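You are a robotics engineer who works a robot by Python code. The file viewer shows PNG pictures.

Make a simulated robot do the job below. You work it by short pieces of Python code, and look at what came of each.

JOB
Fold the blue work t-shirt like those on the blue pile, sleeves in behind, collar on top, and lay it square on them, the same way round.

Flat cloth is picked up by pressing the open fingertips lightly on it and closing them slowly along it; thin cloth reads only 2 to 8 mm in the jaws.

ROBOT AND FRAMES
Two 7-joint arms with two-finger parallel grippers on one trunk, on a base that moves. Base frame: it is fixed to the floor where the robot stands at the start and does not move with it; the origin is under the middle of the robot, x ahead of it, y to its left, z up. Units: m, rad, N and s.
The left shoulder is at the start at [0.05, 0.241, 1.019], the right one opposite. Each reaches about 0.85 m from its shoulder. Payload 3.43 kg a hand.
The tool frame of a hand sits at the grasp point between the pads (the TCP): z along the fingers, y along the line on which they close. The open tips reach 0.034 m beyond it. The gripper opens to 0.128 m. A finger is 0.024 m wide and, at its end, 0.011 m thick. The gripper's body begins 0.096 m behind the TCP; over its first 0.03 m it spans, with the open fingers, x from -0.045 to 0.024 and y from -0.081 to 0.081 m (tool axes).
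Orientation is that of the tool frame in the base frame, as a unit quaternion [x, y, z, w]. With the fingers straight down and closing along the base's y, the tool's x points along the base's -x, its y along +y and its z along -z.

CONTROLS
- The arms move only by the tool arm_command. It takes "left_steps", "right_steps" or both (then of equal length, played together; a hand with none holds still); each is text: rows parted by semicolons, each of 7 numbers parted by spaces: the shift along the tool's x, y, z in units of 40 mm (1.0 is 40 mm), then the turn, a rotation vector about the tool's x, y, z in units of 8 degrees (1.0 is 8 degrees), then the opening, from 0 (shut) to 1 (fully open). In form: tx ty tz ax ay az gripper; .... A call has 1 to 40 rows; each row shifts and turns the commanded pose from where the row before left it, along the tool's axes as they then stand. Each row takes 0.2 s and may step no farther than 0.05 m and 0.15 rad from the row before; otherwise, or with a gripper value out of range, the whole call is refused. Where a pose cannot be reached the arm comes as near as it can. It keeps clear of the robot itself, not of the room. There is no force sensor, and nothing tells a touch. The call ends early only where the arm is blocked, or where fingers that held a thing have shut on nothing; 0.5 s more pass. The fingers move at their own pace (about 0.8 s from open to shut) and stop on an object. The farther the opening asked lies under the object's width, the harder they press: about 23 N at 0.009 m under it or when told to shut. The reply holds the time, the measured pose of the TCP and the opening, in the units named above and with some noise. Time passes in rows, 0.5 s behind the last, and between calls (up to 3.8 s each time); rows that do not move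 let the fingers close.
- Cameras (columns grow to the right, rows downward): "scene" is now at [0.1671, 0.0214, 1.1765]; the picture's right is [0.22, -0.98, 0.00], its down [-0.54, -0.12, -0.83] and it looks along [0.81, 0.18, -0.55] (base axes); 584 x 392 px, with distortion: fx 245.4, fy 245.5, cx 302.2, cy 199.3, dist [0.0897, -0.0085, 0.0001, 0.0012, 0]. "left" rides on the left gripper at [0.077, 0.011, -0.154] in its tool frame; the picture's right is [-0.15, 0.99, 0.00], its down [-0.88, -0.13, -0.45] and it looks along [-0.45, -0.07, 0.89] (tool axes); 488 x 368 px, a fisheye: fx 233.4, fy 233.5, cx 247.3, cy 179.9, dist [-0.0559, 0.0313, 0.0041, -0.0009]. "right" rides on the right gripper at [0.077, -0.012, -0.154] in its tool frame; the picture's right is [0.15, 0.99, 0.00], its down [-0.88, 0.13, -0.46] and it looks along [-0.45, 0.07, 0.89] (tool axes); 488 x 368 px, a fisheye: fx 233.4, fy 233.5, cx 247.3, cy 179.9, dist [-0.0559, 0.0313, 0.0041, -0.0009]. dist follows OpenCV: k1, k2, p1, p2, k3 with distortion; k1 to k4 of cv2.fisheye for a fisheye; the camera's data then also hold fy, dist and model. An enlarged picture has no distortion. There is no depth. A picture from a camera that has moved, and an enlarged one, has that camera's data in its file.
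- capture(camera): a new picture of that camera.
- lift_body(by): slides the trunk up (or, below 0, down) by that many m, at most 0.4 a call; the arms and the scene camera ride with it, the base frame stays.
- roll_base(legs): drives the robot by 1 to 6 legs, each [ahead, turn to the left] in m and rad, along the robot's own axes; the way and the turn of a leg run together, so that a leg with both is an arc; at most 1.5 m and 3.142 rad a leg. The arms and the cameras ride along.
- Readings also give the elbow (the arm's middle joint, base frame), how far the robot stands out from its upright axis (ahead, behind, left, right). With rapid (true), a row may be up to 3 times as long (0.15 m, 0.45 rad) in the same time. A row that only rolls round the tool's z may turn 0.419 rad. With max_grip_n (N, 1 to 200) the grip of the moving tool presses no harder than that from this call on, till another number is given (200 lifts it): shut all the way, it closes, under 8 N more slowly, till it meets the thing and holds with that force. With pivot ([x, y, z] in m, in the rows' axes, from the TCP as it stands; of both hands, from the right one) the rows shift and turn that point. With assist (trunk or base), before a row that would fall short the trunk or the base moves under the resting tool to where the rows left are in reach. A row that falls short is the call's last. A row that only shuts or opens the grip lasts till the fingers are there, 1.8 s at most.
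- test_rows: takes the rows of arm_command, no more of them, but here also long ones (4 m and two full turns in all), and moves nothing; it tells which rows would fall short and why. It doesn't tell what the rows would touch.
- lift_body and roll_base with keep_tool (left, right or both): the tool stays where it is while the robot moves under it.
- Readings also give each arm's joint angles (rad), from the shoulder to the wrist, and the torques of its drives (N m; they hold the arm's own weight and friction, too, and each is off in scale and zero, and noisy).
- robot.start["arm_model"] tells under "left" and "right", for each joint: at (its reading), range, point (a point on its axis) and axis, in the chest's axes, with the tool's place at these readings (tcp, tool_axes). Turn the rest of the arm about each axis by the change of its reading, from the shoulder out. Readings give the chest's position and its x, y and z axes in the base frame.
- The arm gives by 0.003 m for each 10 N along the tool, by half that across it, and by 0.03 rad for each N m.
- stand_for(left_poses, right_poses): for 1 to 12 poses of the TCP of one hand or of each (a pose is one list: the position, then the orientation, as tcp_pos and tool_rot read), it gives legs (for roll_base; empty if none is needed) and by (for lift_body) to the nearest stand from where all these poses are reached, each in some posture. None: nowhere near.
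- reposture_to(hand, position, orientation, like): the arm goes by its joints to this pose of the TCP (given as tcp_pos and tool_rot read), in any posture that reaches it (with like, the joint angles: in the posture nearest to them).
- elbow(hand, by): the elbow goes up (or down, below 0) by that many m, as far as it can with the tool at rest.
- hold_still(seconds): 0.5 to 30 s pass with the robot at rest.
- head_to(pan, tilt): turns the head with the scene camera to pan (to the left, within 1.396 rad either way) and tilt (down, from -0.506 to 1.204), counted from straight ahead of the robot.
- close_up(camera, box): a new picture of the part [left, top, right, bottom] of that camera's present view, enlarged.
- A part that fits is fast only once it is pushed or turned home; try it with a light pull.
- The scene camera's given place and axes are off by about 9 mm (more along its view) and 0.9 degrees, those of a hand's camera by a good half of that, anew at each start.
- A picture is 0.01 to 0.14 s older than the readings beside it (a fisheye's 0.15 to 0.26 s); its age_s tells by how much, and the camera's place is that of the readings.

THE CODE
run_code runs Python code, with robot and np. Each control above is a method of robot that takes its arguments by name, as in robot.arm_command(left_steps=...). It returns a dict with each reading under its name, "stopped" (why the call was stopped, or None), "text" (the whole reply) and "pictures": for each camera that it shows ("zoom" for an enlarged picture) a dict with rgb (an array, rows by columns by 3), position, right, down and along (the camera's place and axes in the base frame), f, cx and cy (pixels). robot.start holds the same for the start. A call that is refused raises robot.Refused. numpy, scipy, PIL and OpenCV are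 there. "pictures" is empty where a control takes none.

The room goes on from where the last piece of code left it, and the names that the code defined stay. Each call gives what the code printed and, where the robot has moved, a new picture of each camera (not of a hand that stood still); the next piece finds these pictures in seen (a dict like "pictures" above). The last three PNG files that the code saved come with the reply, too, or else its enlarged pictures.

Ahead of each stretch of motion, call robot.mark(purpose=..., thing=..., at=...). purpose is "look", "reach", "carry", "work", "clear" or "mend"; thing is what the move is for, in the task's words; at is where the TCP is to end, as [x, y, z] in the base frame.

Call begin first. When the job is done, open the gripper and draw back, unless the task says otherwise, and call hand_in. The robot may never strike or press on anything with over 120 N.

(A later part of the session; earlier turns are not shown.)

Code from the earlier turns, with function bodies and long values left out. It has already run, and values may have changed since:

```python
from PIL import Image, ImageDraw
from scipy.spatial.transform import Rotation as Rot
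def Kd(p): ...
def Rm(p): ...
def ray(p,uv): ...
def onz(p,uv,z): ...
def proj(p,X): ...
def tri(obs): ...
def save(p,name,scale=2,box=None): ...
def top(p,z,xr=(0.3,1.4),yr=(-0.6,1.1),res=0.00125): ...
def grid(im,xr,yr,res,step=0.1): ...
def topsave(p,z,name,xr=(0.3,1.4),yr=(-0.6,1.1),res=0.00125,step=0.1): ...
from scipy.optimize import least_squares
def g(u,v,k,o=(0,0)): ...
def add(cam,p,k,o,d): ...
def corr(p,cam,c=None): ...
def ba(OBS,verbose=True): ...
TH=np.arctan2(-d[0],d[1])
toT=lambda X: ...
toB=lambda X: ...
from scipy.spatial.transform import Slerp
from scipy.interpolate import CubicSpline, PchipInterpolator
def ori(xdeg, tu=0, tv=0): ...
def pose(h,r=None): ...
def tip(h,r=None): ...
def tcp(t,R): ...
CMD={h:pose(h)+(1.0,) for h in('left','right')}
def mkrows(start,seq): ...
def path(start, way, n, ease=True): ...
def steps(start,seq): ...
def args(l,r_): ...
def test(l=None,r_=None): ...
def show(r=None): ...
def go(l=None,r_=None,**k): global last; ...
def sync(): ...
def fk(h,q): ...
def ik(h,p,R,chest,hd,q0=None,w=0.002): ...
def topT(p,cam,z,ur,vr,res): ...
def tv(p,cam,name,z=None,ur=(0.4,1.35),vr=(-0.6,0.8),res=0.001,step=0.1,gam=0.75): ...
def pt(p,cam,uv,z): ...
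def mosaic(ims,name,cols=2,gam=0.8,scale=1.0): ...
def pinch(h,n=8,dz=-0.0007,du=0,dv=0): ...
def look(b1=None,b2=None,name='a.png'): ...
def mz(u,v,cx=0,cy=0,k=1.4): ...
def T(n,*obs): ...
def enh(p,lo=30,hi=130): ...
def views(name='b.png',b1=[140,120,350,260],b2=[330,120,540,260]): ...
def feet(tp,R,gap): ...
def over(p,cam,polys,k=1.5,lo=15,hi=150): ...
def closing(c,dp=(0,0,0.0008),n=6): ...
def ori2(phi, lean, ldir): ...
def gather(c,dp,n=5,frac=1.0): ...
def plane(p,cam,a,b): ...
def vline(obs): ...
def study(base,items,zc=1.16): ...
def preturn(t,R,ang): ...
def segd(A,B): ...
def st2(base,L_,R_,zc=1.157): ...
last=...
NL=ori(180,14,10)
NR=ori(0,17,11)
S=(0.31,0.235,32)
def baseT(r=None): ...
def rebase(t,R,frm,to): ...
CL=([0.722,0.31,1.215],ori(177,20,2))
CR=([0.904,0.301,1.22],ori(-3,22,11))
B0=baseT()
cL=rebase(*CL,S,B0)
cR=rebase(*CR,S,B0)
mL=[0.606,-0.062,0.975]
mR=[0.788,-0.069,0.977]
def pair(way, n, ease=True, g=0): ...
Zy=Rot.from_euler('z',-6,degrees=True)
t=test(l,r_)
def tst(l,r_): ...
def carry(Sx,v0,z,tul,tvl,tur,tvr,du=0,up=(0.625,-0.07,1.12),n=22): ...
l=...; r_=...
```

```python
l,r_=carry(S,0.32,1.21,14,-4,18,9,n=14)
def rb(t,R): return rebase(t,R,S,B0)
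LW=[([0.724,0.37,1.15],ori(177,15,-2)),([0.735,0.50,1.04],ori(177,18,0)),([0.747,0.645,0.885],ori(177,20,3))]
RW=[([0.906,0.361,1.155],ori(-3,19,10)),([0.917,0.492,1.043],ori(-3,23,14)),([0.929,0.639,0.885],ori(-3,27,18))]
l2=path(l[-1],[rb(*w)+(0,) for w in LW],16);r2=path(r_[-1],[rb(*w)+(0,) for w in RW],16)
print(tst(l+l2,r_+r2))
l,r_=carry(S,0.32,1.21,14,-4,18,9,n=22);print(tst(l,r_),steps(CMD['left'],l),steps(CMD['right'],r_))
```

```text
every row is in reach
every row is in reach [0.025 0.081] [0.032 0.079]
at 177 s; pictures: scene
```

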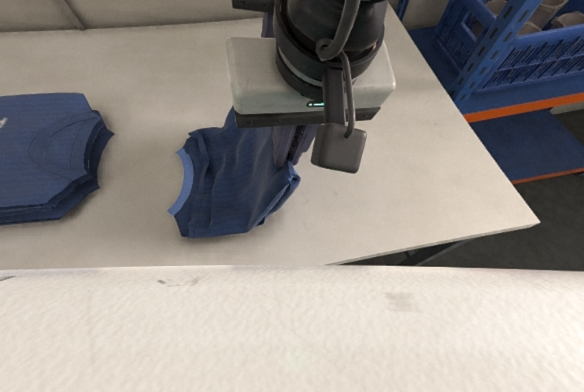

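```python
robot.mark(purpose='carry',thing='folded blue work t-shirt',at=list(toB(l[-1][0])))
go(l,r_)
z=robot.close_up(camera='scene',box=[220,0,584,270])['pictures']['zoom']
h=[robot.close_up(camera=c,box=[130,20,370,240])['pictures']['zoom'] for c in('left','right')]
mosaic([enh(i,10,150) for i in(z,*h)],'c.png',scale=1.4,gam=1)
```

```text
t 181.5 stopped None
left tip [ 0.6061 -0.2362  1.2101] err [-0.2826  0.0785  0.0919] rot 0.005 gap 0.0084 
   q [2.222, -0.178, -1.312, 1.035, -1.189, 1.752, -2.391] tau [10.9, 5.04, 4.0, -2.1, 0.1, -0.07, -0.17] elb [0.5674 0.0965 1.345 ]
right tip [ 0.7306 -0.3706  1.2146] err [ 0.5676 -0.843  -0.4242] rot 0.007 gap 0.0071 
   q [2.238, 0.653, -1.59, 1.309, -1.393, 1.82, 1.276] tau [11.86, -2.96, 3.18, -0.78, -0.34, -0.35, 0.15] elb [ 0.4114 -0.4645  1.318 ]
base [ 0.2523 -0.0088] -0.216 chest [ 0.2518 -0.0063  1.1582] out [0.56, 0.28, 0.3, 0.48]
at 182 s; pictures: scene, right, left, c.png
```

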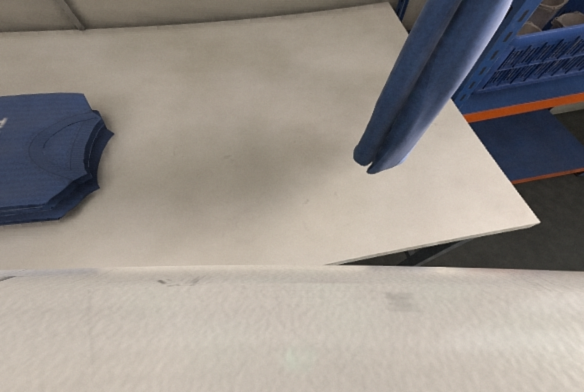

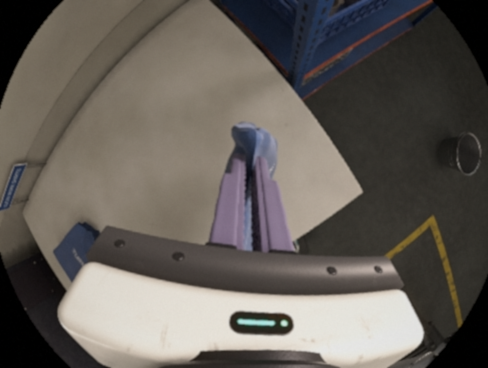

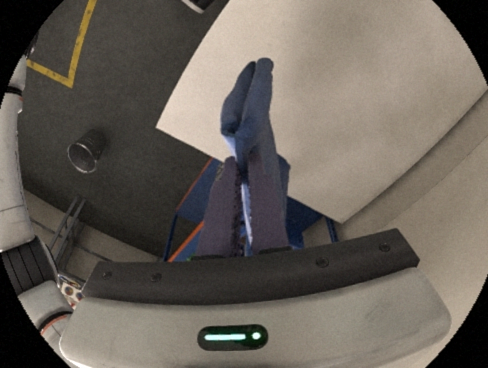

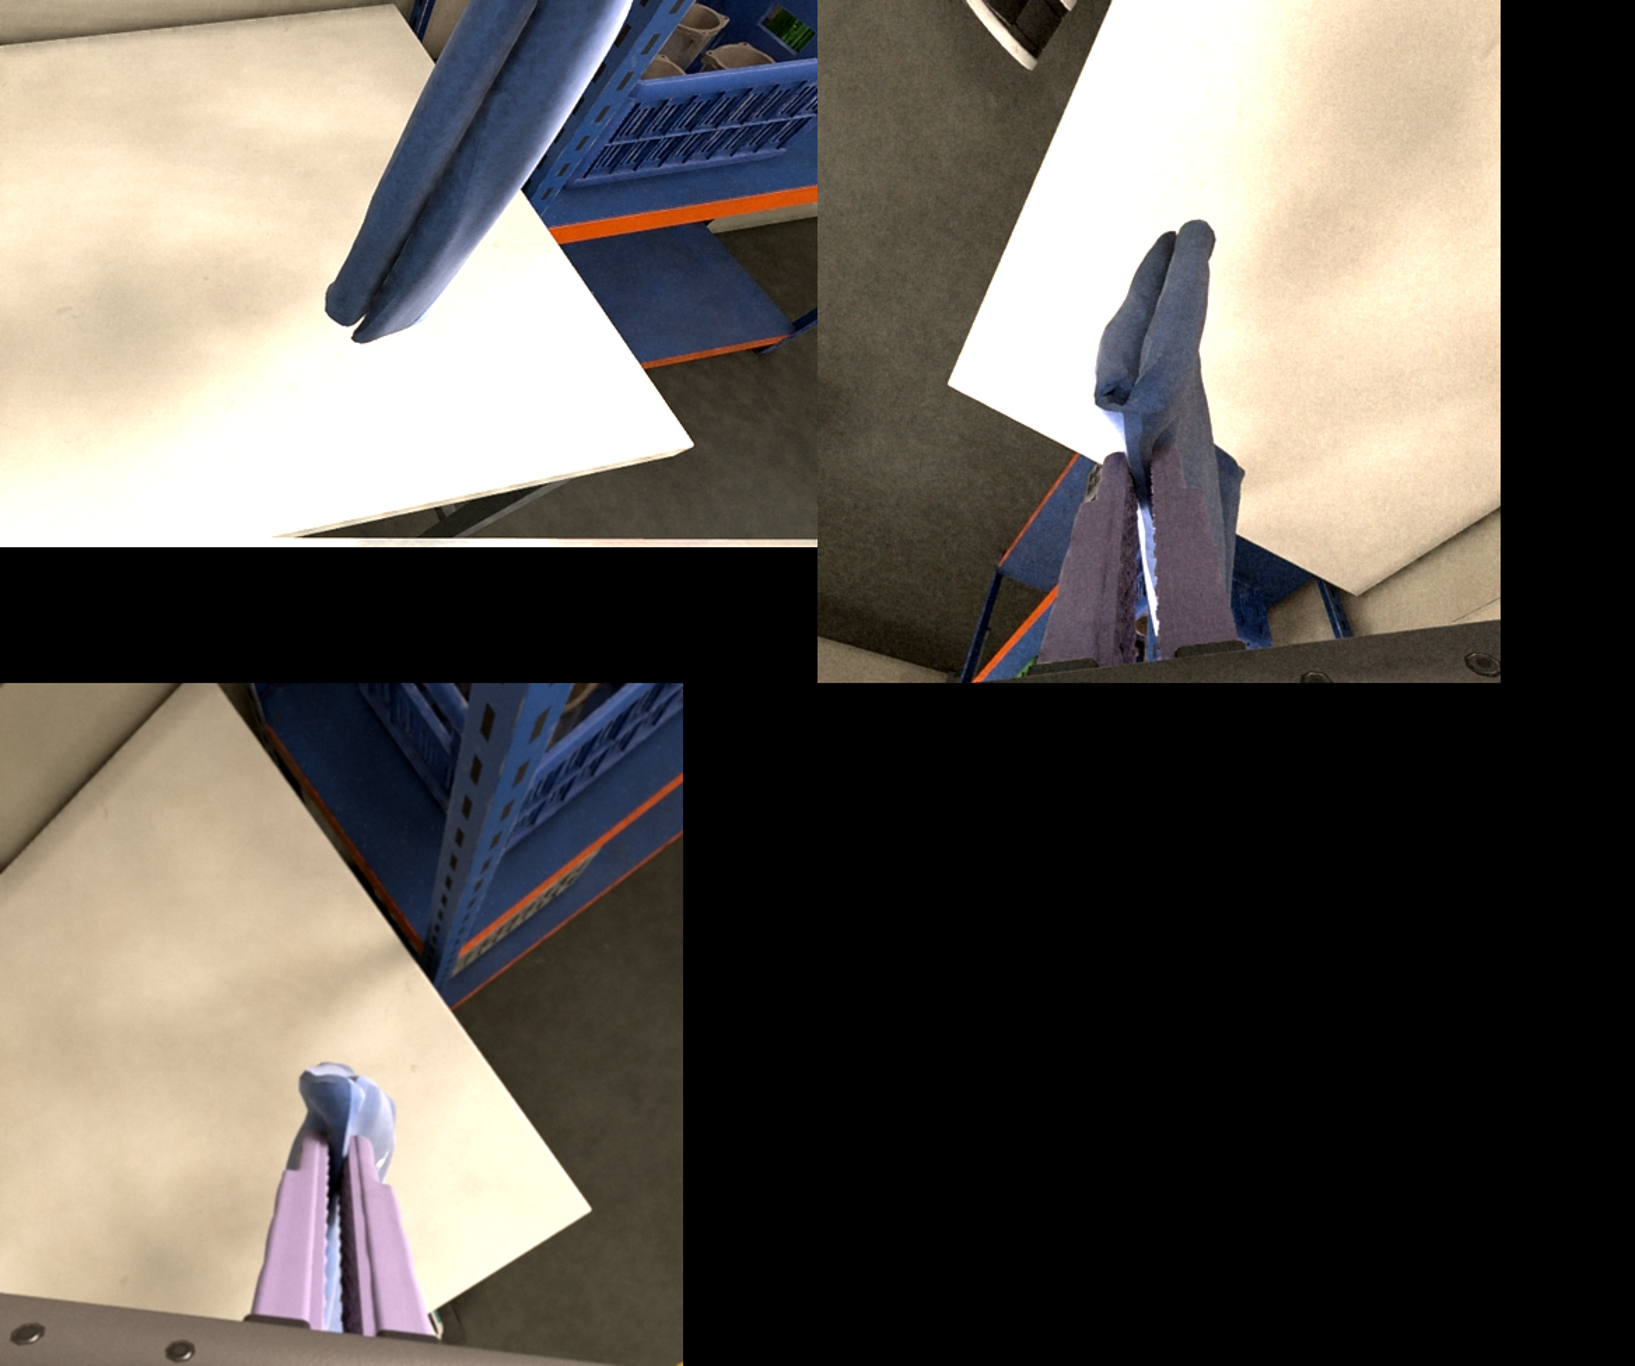

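```python
sc,lf=seen['scene'],seen['left']
T('shoulder near',(corr(sc,'scene'),(370,173)),(corr(lf,'left'),(253,62)))
T('hem near',(corr(sc,'scene'),(359,161)),(corr(lf,'left'),(265,59)))
def sim(b,legs,k=20):
    out=[np.array([b[0],b[1],np.radians(b[2])])]
    for d,a in legs:
        for i in range(k):
            x=out[-1];h=x[2]+a/k/2
            out.append(x+[d/k*np.cos(h),d/k*np.sin(h),a/k])
    return np.array(out)
def W(x,p): c,s=np.cos(x[2]),np.sin(x[2]);p=np.array(p);return np.c_[x[0]+c*p[:,0]-s*p[:,1],x[1]+s*p[:,0]+c*p[:,1]]
hips=[(0.05,-0.19),(0.05,0.19),(-0.1,-0.19)];knees=[(0.176,0.18),(0.176,-0.18),(0,0.2)]
B0=baseT()
hl=[rebase(tip(h),Rot.identity(),B0,(0,0,0))[0][:2] for h in('left','right')];print(hl)
for hm in (60,66,72,80,88):
    a1=np.radians(hm-B0[2]);a2=np.radians(S[2]-hm)
    so=least_squares(lambda d:sim(B0,[(d[0],a1),(d[1],a2)])[-1,:2]-S[:2],[-.2,.4])
    X=sim(B0,[(so.x[0],a1),(so.x[1],a2)])
    print(hm,np.round([so.x[0],a1,so.x[1],a2],3),'mid',np.round(X[20,:2],3),'hip max u',round(max(W(x,hips)[:,0].max() for x in X),3),'knee max v',round(max(W(x,knees)[:,1].max() for x in X),3),'hands at mid',np.round(W(X[20],hl),2).tolist())
```

```text
shoulder near [ 0.6022 -0.2089  0.8977] [0.0004 0.0004]
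hem near [ 0.6136 -0.1862  0.9246] [0.0005 0.0005]
[array([ 0.3943, -0.1463]), array([ 0.5447, -0.2508])]
60 [-0.362  1.263  0.534 -0.489] mid [-0.057 -0.145] hip max u 0.453 knee max v 0.481 hands at mid [[0.27, 0.12], [0.43, 0.2]]
66 [-0.334  1.368  0.515 -0.593] mid [-0.023 -0.148] hip max u 0.453 knee max v 0.481 hands at mid [[0.27, 0.15], [0.43, 0.25]]
72 [-0.304  1.473  0.494 -0.698] mid [ 0.012 -0.146] hip max u 0.453 knee max v 0.481 hands at mid [[0.27, 0.18], [0.42, 0.29]]
80 [-0.262  1.612  0.465 -0.838] mid [ 0.058 -0.139] hip max u 0.453 knee max v 0.481 hands at mid [[0.27, 0.22], [0.4, 0.35]]
88 [-0.217  1.752  0.433 -0.977] mid [ 0.102 -0.126] hip max u 0.453 knee max v 0.481 hands at mid [[0.26, 0.26], [0.37, 0.41]]
at 182 s; pictures: none, as the robot has not moved
```

```python
ims=[]
for c in('left','right'):
    im=topT(seen[c],c,0.0,(-0.9,1.0),(-1.6,0.9),0.004);im=(255*(im/255.)**0.6).astype(np.uint8)
    ims.append(np.asarray(grid(im,(-0.9,1.0),(-1.6,0.9),0.004,0.2)))
mosaic(ims,'a.png',gam=1,scale=1.4)
```

```text
at 182 s; pictures: a.png
```

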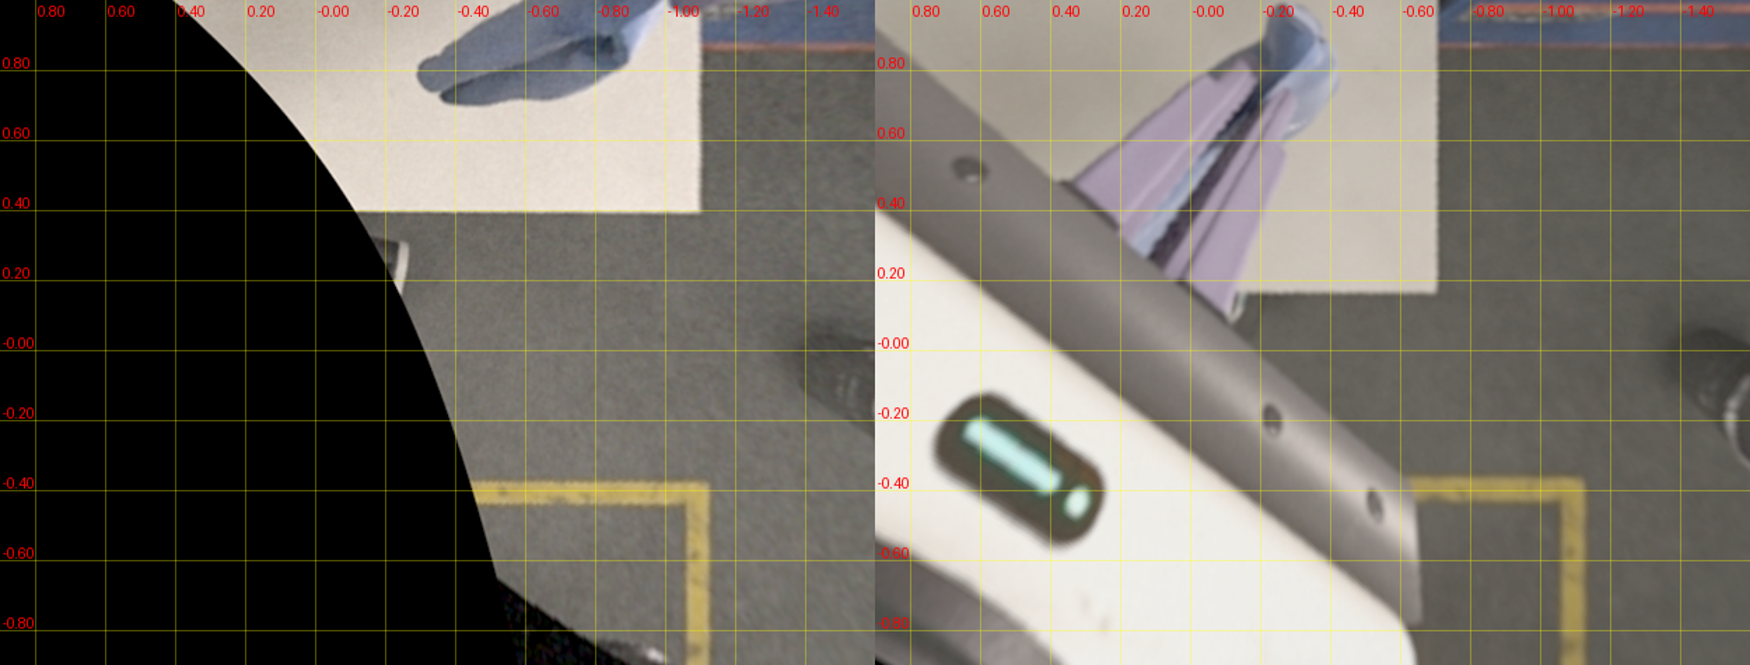

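```python
for Sx in[(0.31,0.225,32),(0.31,0.22,33),(0.305,0.215,33)]:
    l2=path(CMD['left'],[rebase(*w,Sx,B0)+(0,) for w in LW]+[rebase([0.747,0.665,0.885],ori(177,20,3),Sx,B0)+(0,)],18)
    r2=path(CMD['right'],[rebase(*w,Sx,B0)+(0,) for w in RW]+[rebase([0.929,0.66,0.885],ori(-3,27,22),Sx,B0)+(0,)],18)
    print(Sx,tst(l2,r2)[:250])
    st2(Sx,([0.747,0.665,0.885],ori(177,20,3)),([0.929,0.66,0.885],ori(-3,27,22)))
```

```text
(0.31, 0.225, 32) right hand would fall short: row 18 (row 18: the arm would meet the robot's body; short by 0.011 m and 0.035 rad; no clear posture reaches the last pose from here; it does with the base 0.1 m ahead and 0.0 to the left; it does with the tool turned by
   left err 0.000 [ 1.71  0.59 -1.83  1.51 -1.63  1.09 -2.8 ] elb [0.37 0.73 1.19] wr [0.65 0.65 1.14]
   right err 0.002 [ 1.51 -0.37 -1.9   0.15 -1.55  0.91  1.24] elb [0.65 0.31 1.13] wr [0.81 0.56 1.11]
(0.31, 0.225, 32) arm distance 0.160
(0.31, 0.22, 33) right hand would fall short: row 18 (row 18: the arm is stretched; short by 0.009 m and 0.035 rad; no clear posture reaches the last pose from here; it does with the base 0.1 m ahead and 0.0 to the left; it does with the tool turned by [0.384, -0.279
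   left err 0.000 [ 1.7   0.56 -1.83  1.47 -1.62  1.09 -2.83] elb [0.37 0.72 1.19] wr [0.65 0.65 1.14]
   right err 0.002 [ 1.51 -0.36 -1.92  0.14 -1.54  0.91  1.24] elb [0.65 0.31 1.13] wr [0.81 0.56 1.11]
(0.31, 0.22, 33) arm distance 0.160
(0.305, 0.215, 33) right hand would fall short: row 17, 18 (row 17: the arm is stretched; short by 0.015 m and 0.035 rad; no clear posture reaches the last pose from here; it does with the base 0.1 m ahead and 0.0 to the left; it does with the tool turned by [0.384, -0
   left err 0.000 [ 1.7   0.55 -1.82  1.44 -1.6   1.09 -2.86] elb [0.36 0.72 1.19] wr [0.65 0.65 1.14]
   right err 0.008 [ 1.5  -0.37 -1.92  0.13 -1.54  0.9   1.23] elb [0.64 0.3  1.13] wr [0.8  0.55 1.11]
(0.305, 0.215, 33) arm distance 0.160
at 183 s; pictures: scene
```

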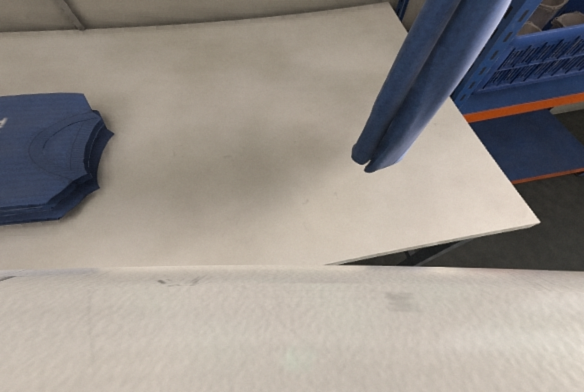

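```python
hm=76;a1=np.radians(hm-B0[2]);a2=np.radians(S[2]-hm)
so=least_squares(lambda d:sim(B0,[(d[0],a1),(d[1],a2)])[-1,:2]-S[:2],[-.2,.4]);print(so.x,a1,a2,sim(B0,[(so.x[0],a1)])[-1])
robot.mark(purpose='carry',thing='folded blue work t-shirt, to the blue pile',at=list(toB([0.714,0.32,1.243])))
last=robot.roll_base(legs=[[float(so.x[0]),float(a1)]]);sync();show();print(last['text'][:300])
```

```text
[-0.283   0.4797] 1.5426034203989785 -0.767944870877505 [ 0.0349 -0.1436  1.3265]
t 187.1 stopped None
left tip [0.2795 0.202  1.21  ] err [0. 0. 0.] rot 0.0 gap 0.0082 
   q [2.22, -0.175, -1.312, 1.038, -1.189, 1.752, -2.386] tau [10.38, 4.61, 3.81, -2.27, -0.02, -0.01, -0.03] elb [-0.0551  0.1827  1.345 ]
right tip [0.4204 0.3189 1.2147] err [0. 0. 0.] rot 0.0 gap 0.0069 
   q [2.238, 0.649, -1.588, 1.307, -1.393, 1.824, 1.281] tau [11.47, -2.71, 2.9, -1.15, -0.27, -0.41, 0.01] elb [ 0.496  -0.0048  1.318 ]
base [ 0.0338 -0.1386] 1.306 chest [ 0.031  -0.1392  1.1583] out [0.56, 0.28, 0.3, 0.48]
t: 187.1
left_tcp_pos: [0.2005, 0.27, 1.2429]
left_tool_rot: [-0.472, 0.872, 0.035, 0.124]
left_finger_gap: 0.0082
left_joint angles: [2.22, -0.175, -1.312, 1.038, -1.189, 1.752, -2.386]
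left_joint torques: [10.38, 4.61, 3.81, -2.27, -0.02, -0.01, -0.03]
left_elbow: [-0.107, 0.158, 1.345]
right_tcp_
at 187 s; pictures: scene, right, left
```

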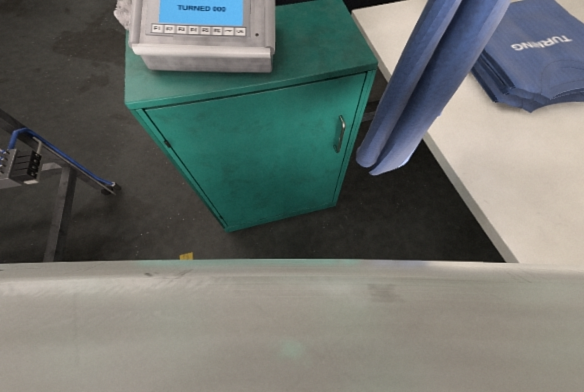

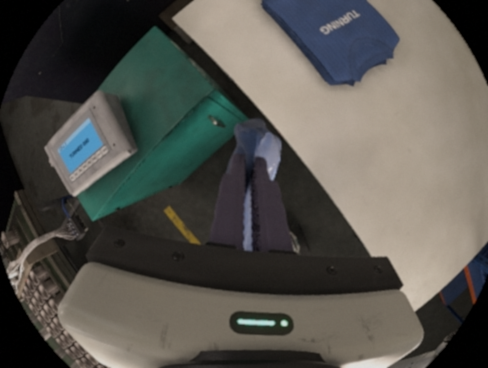

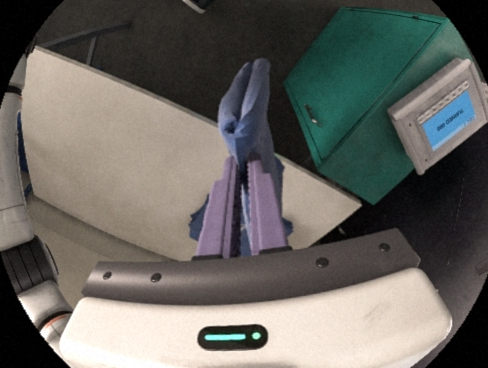

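```python
sc,lf,rt=[corr(seen[c],c) for c in('scene','left','right')]
T('handle top',(sc,(340,115)),(lf,(318,122)),(rt,(222,125)))
T('handle bottom',(sc,(335,152)),(lf,(308,106)),(rt,(211,116)))
T('cab top right front',(sc,(377,64)),(lf,(317,166)),(rt,(214,91)))
T('cab bottom left front',(sc,(227,233)),(lf,(340,7)))
T('cab top left front',(sc,(126,104)),(lf,(447,18)),(rt,(92,219)))
T('term front right',(sc,(272,57)),(lf,(388,109)),(rt,(137,150)))
T('term back right',(lf,(418,174)),(rt,(101,91)))
z=[robot.close_up(camera='left',box=[270,0,488,220])['pictures']['zoom'],robot.close_up(camera='right',box=[30,20,260,230])['pictures']['zoom']]
mosaic(z,'a.png',gam=0.7,scale=1.3)
B1=baseT()
so=least_squares(lambda d:sim(B1,[(d[0],d[1])])[-1,:2]-S[:2],[.48,-.77]);X=sim(B1,[tuple(so.x)]);print(B1,so.x,X[-1],np.degrees(X[-1,2]))
```

```text
handle top [0.3465 0.4976 0.7156] [0.0213 0.009  0.0299]
handle bottom [0.3521 0.5564 0.5012] [0.0129 0.0207 0.0336]
cab top right front [0.4241 0.5353 0.8398] [0.0051 0.0048 0.003 ]
cab bottom left front [-0.1892  0.5427 -0.0261] [0.0069 0.0069]
cab top left front [-0.1904  0.5453  0.837 ] [0.0051 0.007  0.0028]
term front right [0.1558 0.5581 0.8803] [0.0131 0.0123 0.01  ]
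term back right [0.2108 0.7406 0.9534] [0.0019 0.0019]
[ 0.0338 -0.1386 74.8195] [ 0.4755 -0.7433] [0.31   0.235  0.5625] 32.22993506919266
at 188 s; pictures: a.png
```

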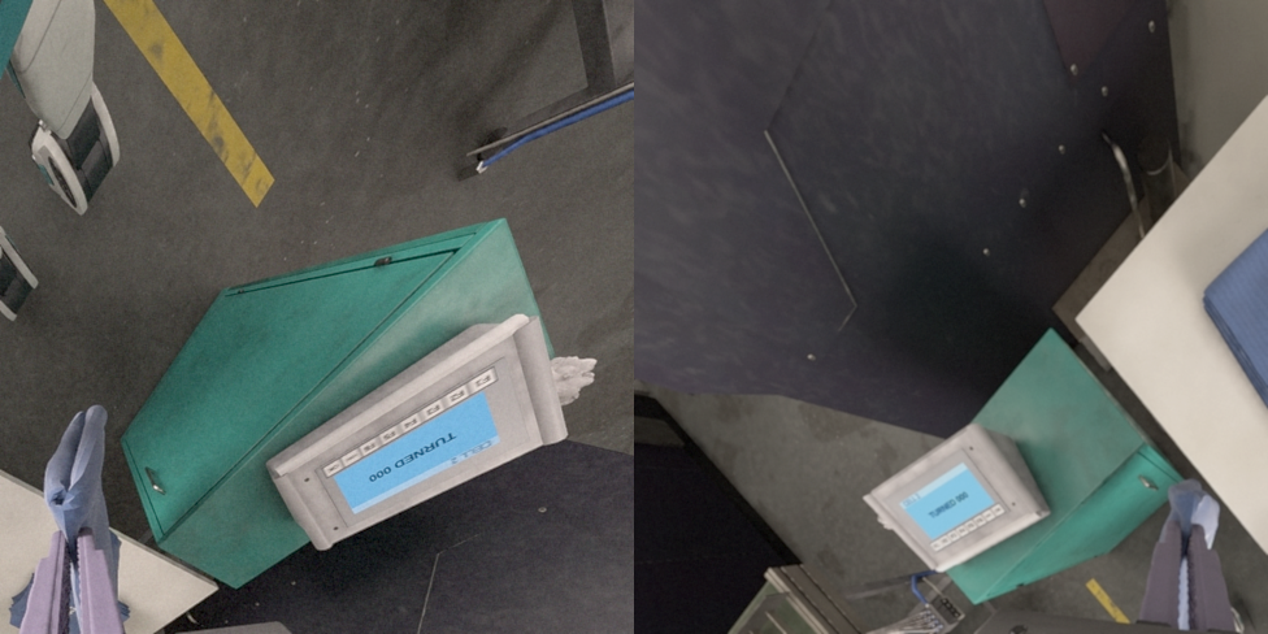

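```python
last=robot.roll_base(legs=[[0.474,-0.742]]);sync();show()
print(baseT())
```

```text
t 195.6 stopped stopped in leg 1: the robot was blocked (the scanner: something stands in the base's way); the commanded pose is now the measured one
left tip [0.7072 0.3247 1.2098] err [0. 0. 0.] rot 0.0 gap 0.008 
   q [2.22, -0.176, -1.312, 1.037, -1.189, 1.752, -2.382] tau [10.52, 4.88, 3.54, -2.13, -0.03, -0.11, -0.15] elb [0.441  0.5277 1.345 ]
right tip [0.8901 0.3222 1.2144] err [0. 0. 0.] rot 0.0 gap 0.0069 
   q [2.236, 0.651, -1.588, 1.309, -1.395, 1.822, 1.278] tau [12.16, -3.08, 3.26, -0.94, -0.32, -0.41, 0.19] elb [0.7374 0.0268 1.318 ]
base [0.2953 0.2297] 0.59 chest [0.296  0.2282 1.1583] out [0.56, 0.28, 0.3, 0.48]
[ 0.2953  0.2297 33.7957]
at 196 s; pictures: scene, right, left
```

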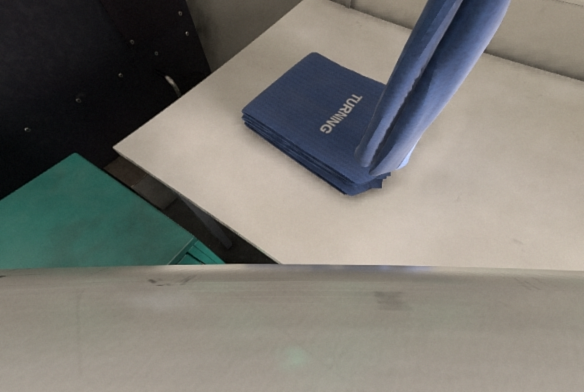

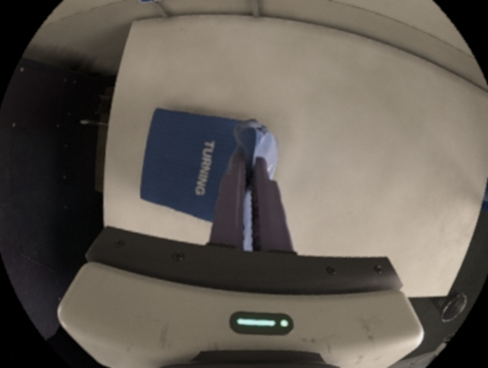

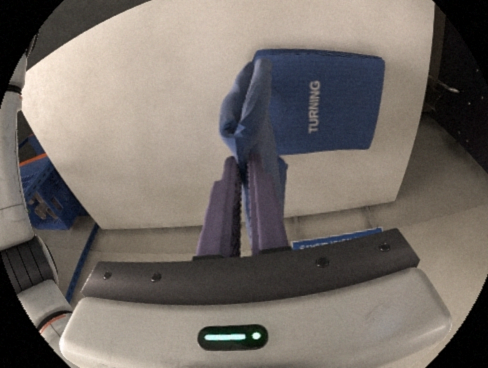

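```python
zs=robot.close_up(camera='scene',box=[230,40,450,210])['pictures']['zoom']
zl=robot.close_up(camera='left',box=[200,30,400,180])['pictures']['zoom']
zr=robot.close_up(camera='right',box=[120,85,300,235])['pictures']['zoom']
for z,n in((zs,'a.png'),(zl,'b.png'),(zr,'c.png')):
    print(np.asarray(z['rgb']).shape);save(enh(z,10,170),n,2)
```

```text
(391, 584, 3)
(488, 488, 3)
(488, 488, 3)
at 196 s; pictures: a.png, b.png, c.png
```

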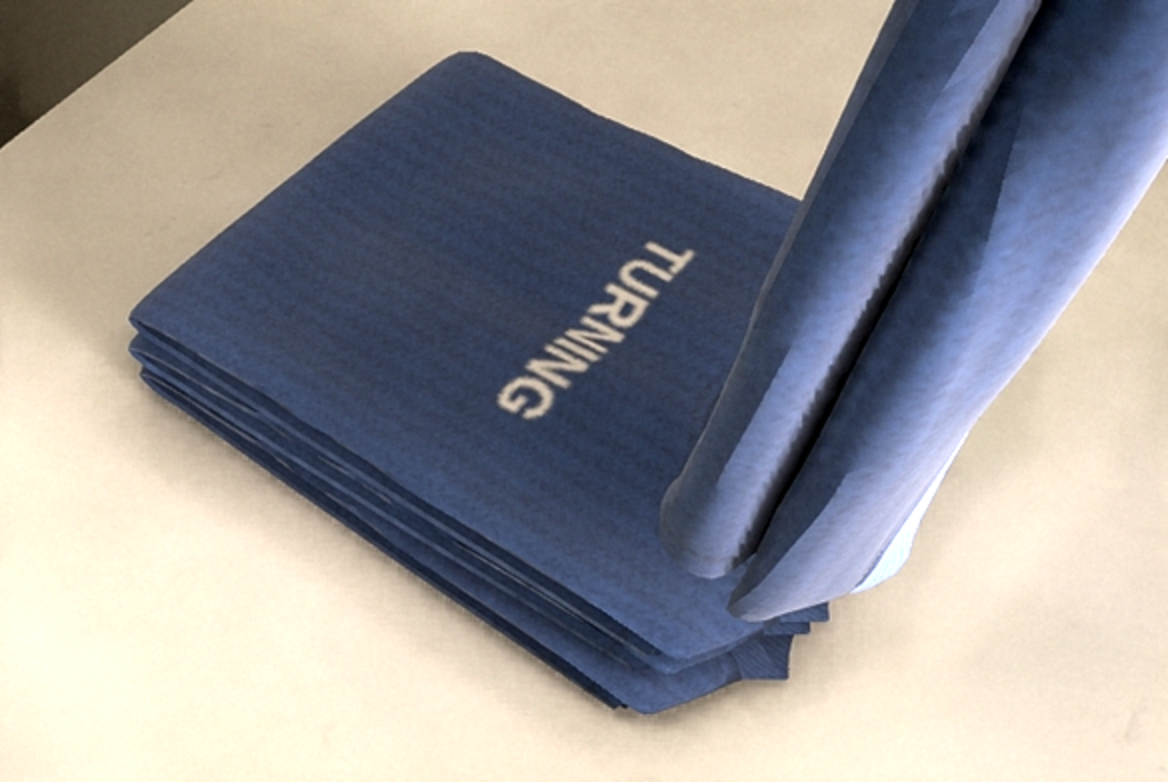

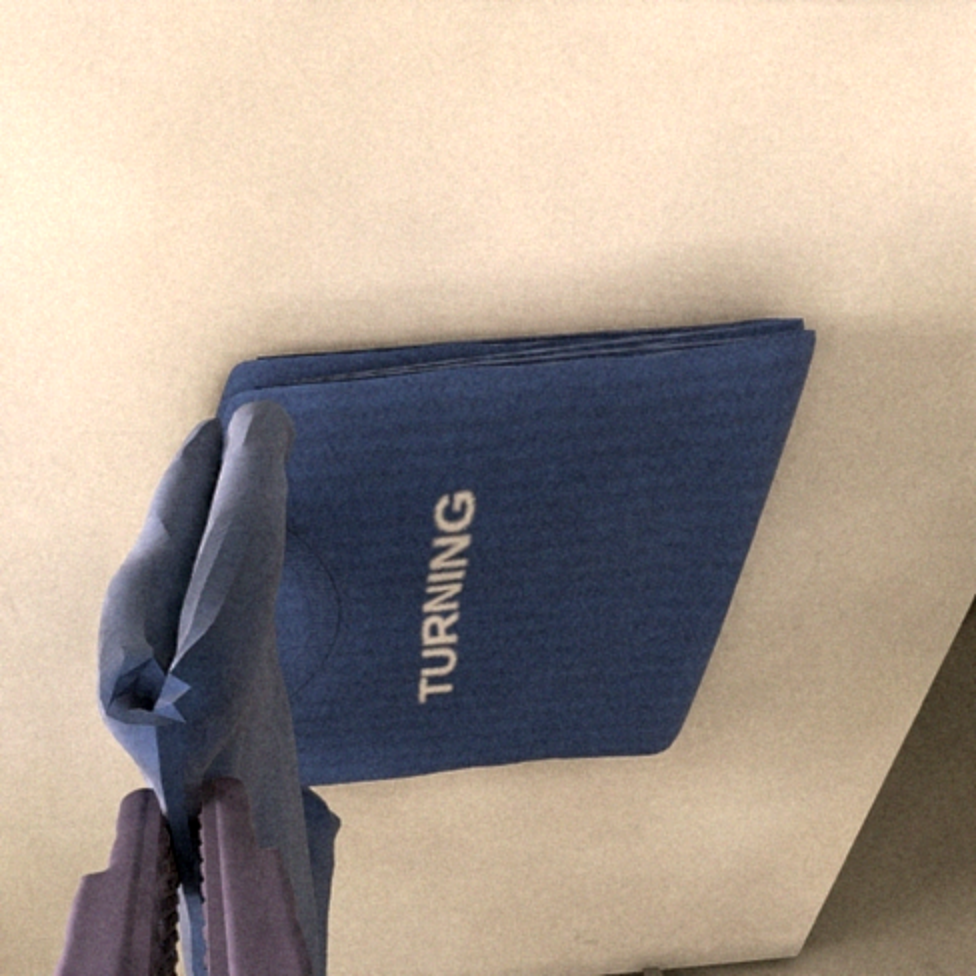

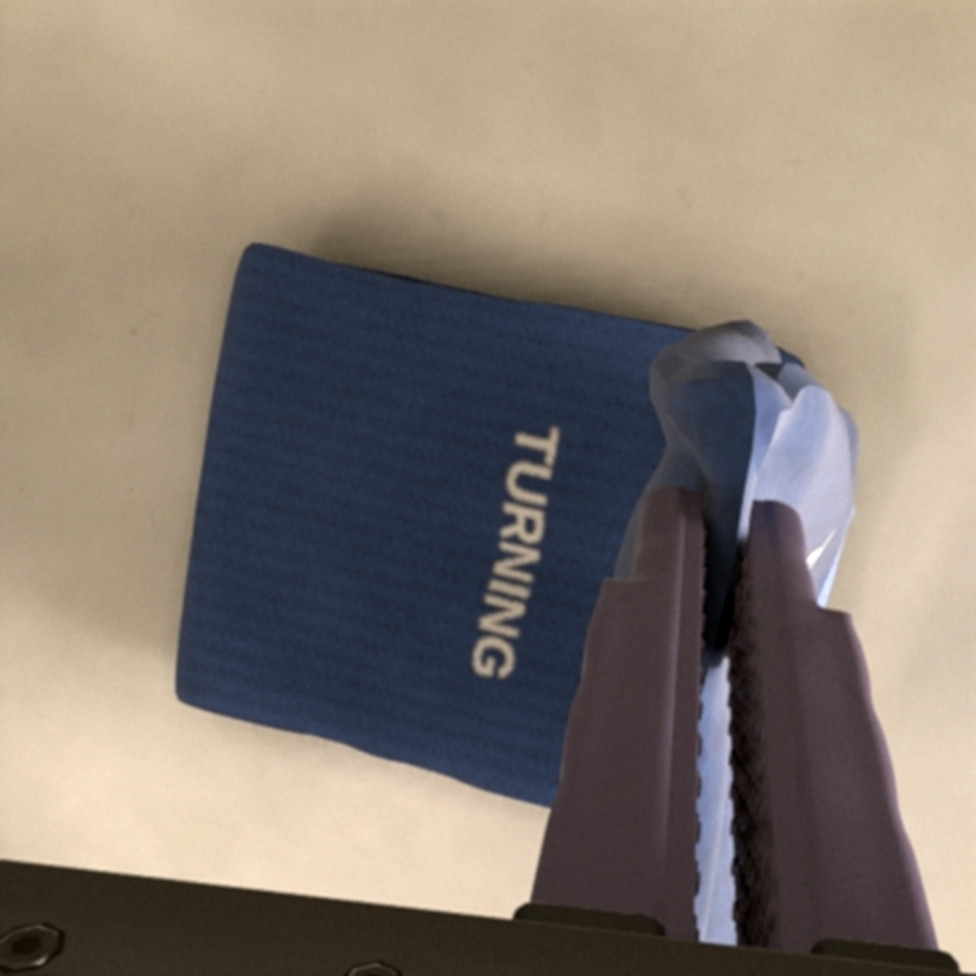

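```python
def corz(z,full,cam):
    q=corr(full,cam);M0=Rm(full);U,_,Vt=np.linalg.svd(M0);M0=U@Vt;D=Rm(q)@M0.T
    o=dict(z);o['position']=np.array(z['position'])+np.array(q['position'])-np.array(full['position'])
    for k in('right','down','along'): o[k]=D@np.array(z[k])
    return o
A,Bq,Cq=corz(zs,seen['scene'],'scene'),corz(zl,seen['left'],'left'),corz(zr,seen['right'],'right')
h2=lambda x,y:(x/2-.25,y/2-.25)
T('T top-left',(A,h2(650,243)),(Bq,h2(423,702)),(Cq,h2(555,428)))
T('T foot',(A,h2(648,243)),(Bq,h2(455,690)),(Cq,h2(517,440)))
T('T right end',(A,h2(691,252)),(Bq,h2(421,702)),(Cq,h2(557,428)))
T('G end',(A,h2(520,415)),(Bq,h2(456,492)),(Cq,h2(490,679)))
T('fold far corner',(A,h2(468,53)),(Bq,h2(664,749)),(Cq,h2(251,246)))
T('fold near corner',(A,h2(131,317)),(Bq,h2(814,333)),(Cq,h2(178,697)))
T('packet shoulder near',(A,h2(737,612)),(Bq,h2(213,421)))
T('packet hem near',(A,h2(690,560)),(Bq,h2(265,403)))
for c in('scene','left','right'): tv(seen[c],c,'t_%s.png'%c,z=0.855,ur=(0.6,1.05),vr=(0.2,0.75),res=0.001,step=0.05)
mosaic([np.asarray(Image.open('t_%s.png'%c).convert('RGB')) for c in('scene','left','right')],'a.png',cols=3,gam=1)
```

```text
T top-left [0.9005 0.4675 0.848 ] [0.0157 0.0079 0.0083]
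T foot [0.8922 0.4802 0.8539] [0.0017 0.002  0.0028]
T right end [0.9016 0.4591 0.8507] [0.0026 0.0009 0.0019]
G end [0.757  0.4753 0.8538] [0.0003 0.0008 0.0005]
fold far corner [0.9718 0.6415 0.852 ] [0.0008 0.0006 0.0003]
fold near corner [0.7074 0.6665 0.8473] [0.0019 0.0003 0.0017]
packet shoulder near [0.6856 0.3383 0.8959] [0.0009 0.0009]
packet hem near [0.6771 0.3629 0.9207] [0.0019 0.0019]
at 196 s; pictures: t_left.png, t_right.png, a.png
```

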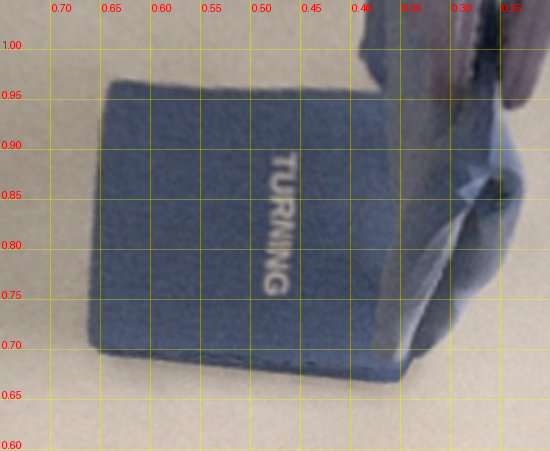

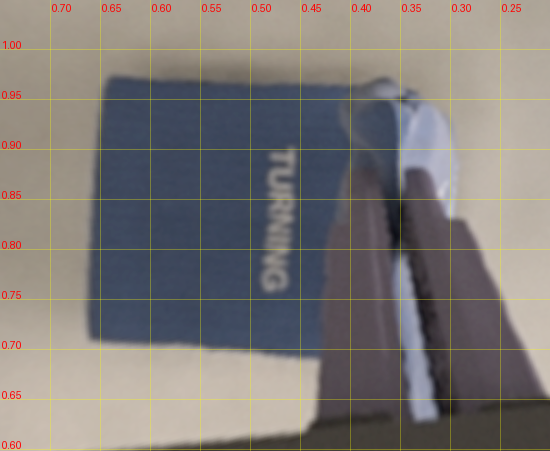

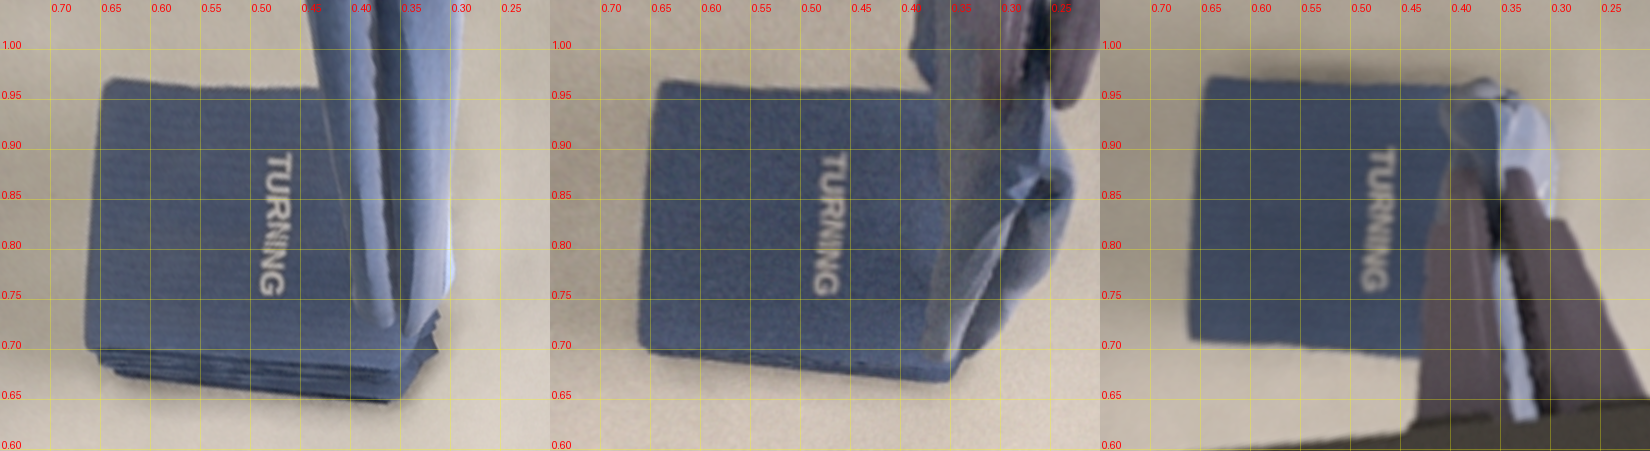

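```python
S=tuple(baseT())
def lay(endR,endL,vend=0.645,n=26,tvl0=-12,v0=0.287):
    way=[([0.713,v0+0.004,1.185],ori(178,14,tvl0),[0.896,v0-0.002,1.19],ori(-2,18,2),1.0),
         ([0.715,v0+0.002,1.152],ori(177,14,tvl0),[0.898,v0-0.005,1.156],ori(-3,18,2),1.8),
         ([0.717,0.34,1.13],ori(177,14,-8),[0.900,0.333,1.133],ori(-3,19,4),3.0),
         ([0.725,0.43,1.093],ori(177,15,-4),[0.908,0.423,1.095],ori(-3,21,8),4.8),
         ([0.738,0.55,0.998],ori(177,17,0),[0.921,0.544,0.999],ori(-3,(21+endR[0])/2,(8+endR[1])/2),7.6),
         ([0.747,vend,0.885],ori(177,*endL),[0.930,vend-0.006,0.885],ori(-3,*endR),10.4)]
    return pair(way,n)
for eR,eL,ve in(((27,18),(20,3),0.645),((30,20),(20,3),0.645),((32,22),(20,5),0.645),((33,26),(20,5),0.67),((36,28),(20,5),0.675)):
    l,r_=lay(eR,eL,ve);print(eR,ve,tst(l,r_)[:300])
    st2(S,([0.747,ve,0.885],ori(177,*eL)),([0.930,ve-0.006,0.885],ori(-3,*eR)))
```

```text
(27, 18) 0.645 every row is in reach
   left err 0.000 [ 1.7   0.46 -1.83  1.44 -1.62  1.09 -2.77] elb [0.37 0.72 1.19] wr [0.65 0.63 1.14]
   right err 0.000 [ 1.56 -0.21 -1.92  0.38 -1.61  0.97  1.35] elb [0.67 0.29 1.15] wr [0.81 0.56 1.11]
(np.float64(0.29533899822399706), np.float64(0.22972086567842695), np.float64(33.79573283623785)) arm distance 0.157
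(30, 20) 0.645 every row is in reach
   left err 0.000 [ 1.7   0.46 -1.83  1.44 -1.62  1.09 -2.77] elb [0.37 0.72 1.19] wr [0.65 0.63 1.14]
   right err 0.000 [ 1.58 -0.12 -1.91  0.6  -1.77  0.94  1.53] elb [0.69 0.27 1.15] wr [0.8  0.55 1.1 ]
(np.float64(0.29533899822399706), np.float64(0.22972086567842695), np.float64(33.79573283623785)) arm distance 0.149
(32, 22) 0.645 every row is in reach
   left err 0.000 [ 1.72  0.45 -1.85  1.46 -1.65  1.09 -2.73] elb [0.37 0.71 1.19] wr [0.65 0.62 1.14]
   right err 0.000 [ 1.56 -0.06 -1.86  0.72 -1.92  0.92  1.64] elb [0.71 0.26 1.15] wr [0.79 0.54 1.1 ]
(np.float64(0.29533899822399706), np.float64(0.22972086567842695), np.float64(33.79573283623785)) arm distance 0.142
(33, 26) 0.67 every row is in reach
   left err 0.000 [ 1.71  0.48 -1.84  1.41 -1.63  1.09 -2.81] elb [0.37 0.72 1.19] wr [0.65 0.65 1.14]
   right err 0.000 [ 1.54 -0.11 -1.87  0.63 -1.93  0.84  1.64] elb [0.7  0.27 1.14] wr [0.79 0.55 1.09]
(np.float64(0.29533899822399706), np.float64(0.22972086567842695), np.float64(33.79573283623785)) arm distance 0.147
(36, 28) 0.675 every row is in reach
   left err 0.000 [ 1.7   0.48 -1.84  1.4  -1.62  1.08 -2.83] elb [0.37 0.72 1.19] wr [0.65 0.65 1.14]
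   right err 0.000 [ 1.5  -0.09 -1.81  0.7  -2.11  0.84  1.75] elb [0.7  0.27 1.13] wr [0.78 0.55 1.07]
(np.float64(0.29533899822399706), np.float64(0.22972086567842695), np.float64(33.79573283623785)) arm distance 0.142
at 196 s; pictures: scene
```

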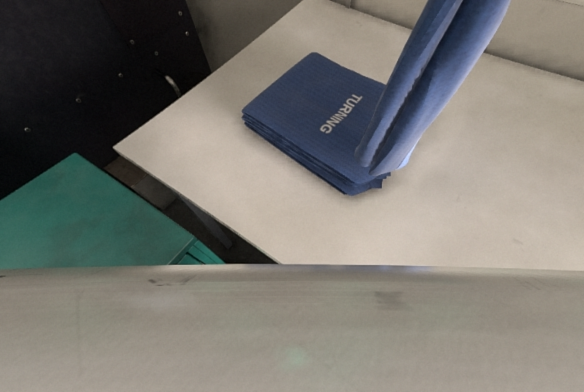

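```python
v0=0.287
way=[([0.713,v0+0.004,1.185],ori(178,14,-12),[0.896,v0-0.002,1.19],ori(-2,18,2),1.0),
     ([0.715,v0+0.002,1.152],ori(177,14,-12),[0.898,v0-0.005,1.156],ori(-3,18,2),1.8),
     ([0.717,0.34,1.13],ori(177,14,-8),[0.900,0.333,1.133],ori(-3,19,4),3.0),
     ([0.725,0.43,1.093],ori(177,15,-4),[0.908,0.423,1.095],ori(-3,21,8),4.8),
     ([0.729,0.47,1.063],ori(177,16,-3),[0.912,0.463,1.065],ori(-3,22,10),5.8)]
l,r_=pair(way,19)
t=test(l,r_)
if 'every row' in t['text']:
    robot.mark(purpose='carry',thing='folded blue work t-shirt, onto the blue pile',at=list(toB(tcp([0.747,0.645,0.885],ori(177,20,3)))))
    go(l,r_)
    zs=robot.close_up(camera='scene',box=[230,30,460,210])['pictures']['zoom']
    h=[robot.close_up(camera=c,box=b)['pictures']['zoom'] for c,b in(('left',[140,20,360,200]),('right',[170,60,390,240]))]
    save(enh(zs,10,170),'a.png',2);mosaic([enh(i,10,170) for i in h],'b.png',gam=1,scale=1.6)
```

```text
left 19 [0.019 0.049]
right 19 [0.019 0.044]
every row is in reach
t 199.9 stopped None
left tip [0.7296 0.47   1.0626] err [ 0.6367  0.1884 -0.4369] rot 0.006 gap 0.008 
   q [1.906, 0.216, -1.489, 1.454, -1.389, 1.506, -2.513] tau [13.56, 0.83, 5.26, -0.74, -0.1, -0.07, -0.1] elb [0.4173 0.6566 1.26  ]
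right tip [0.9119 0.4631 1.0651] err [-0.1014  0.0887  0.0797] rot 0.001 gap 0.0069 
   q [1.977, 0.387, -1.74, 1.243, -1.567, 1.456, 1.489] tau [15.01, 0.75, 3.29, -1.42, -0.43, -0.48, 0.16] elb [0.7525 0.1258 1.271 ]
base [0.2952 0.2298] 0.59 chest [0.296  0.2282 1.1577] out [0.66, 0.28, 0.35, 0.41]
at 201 s; pictures: scene, right, left, a.png, b.png
```

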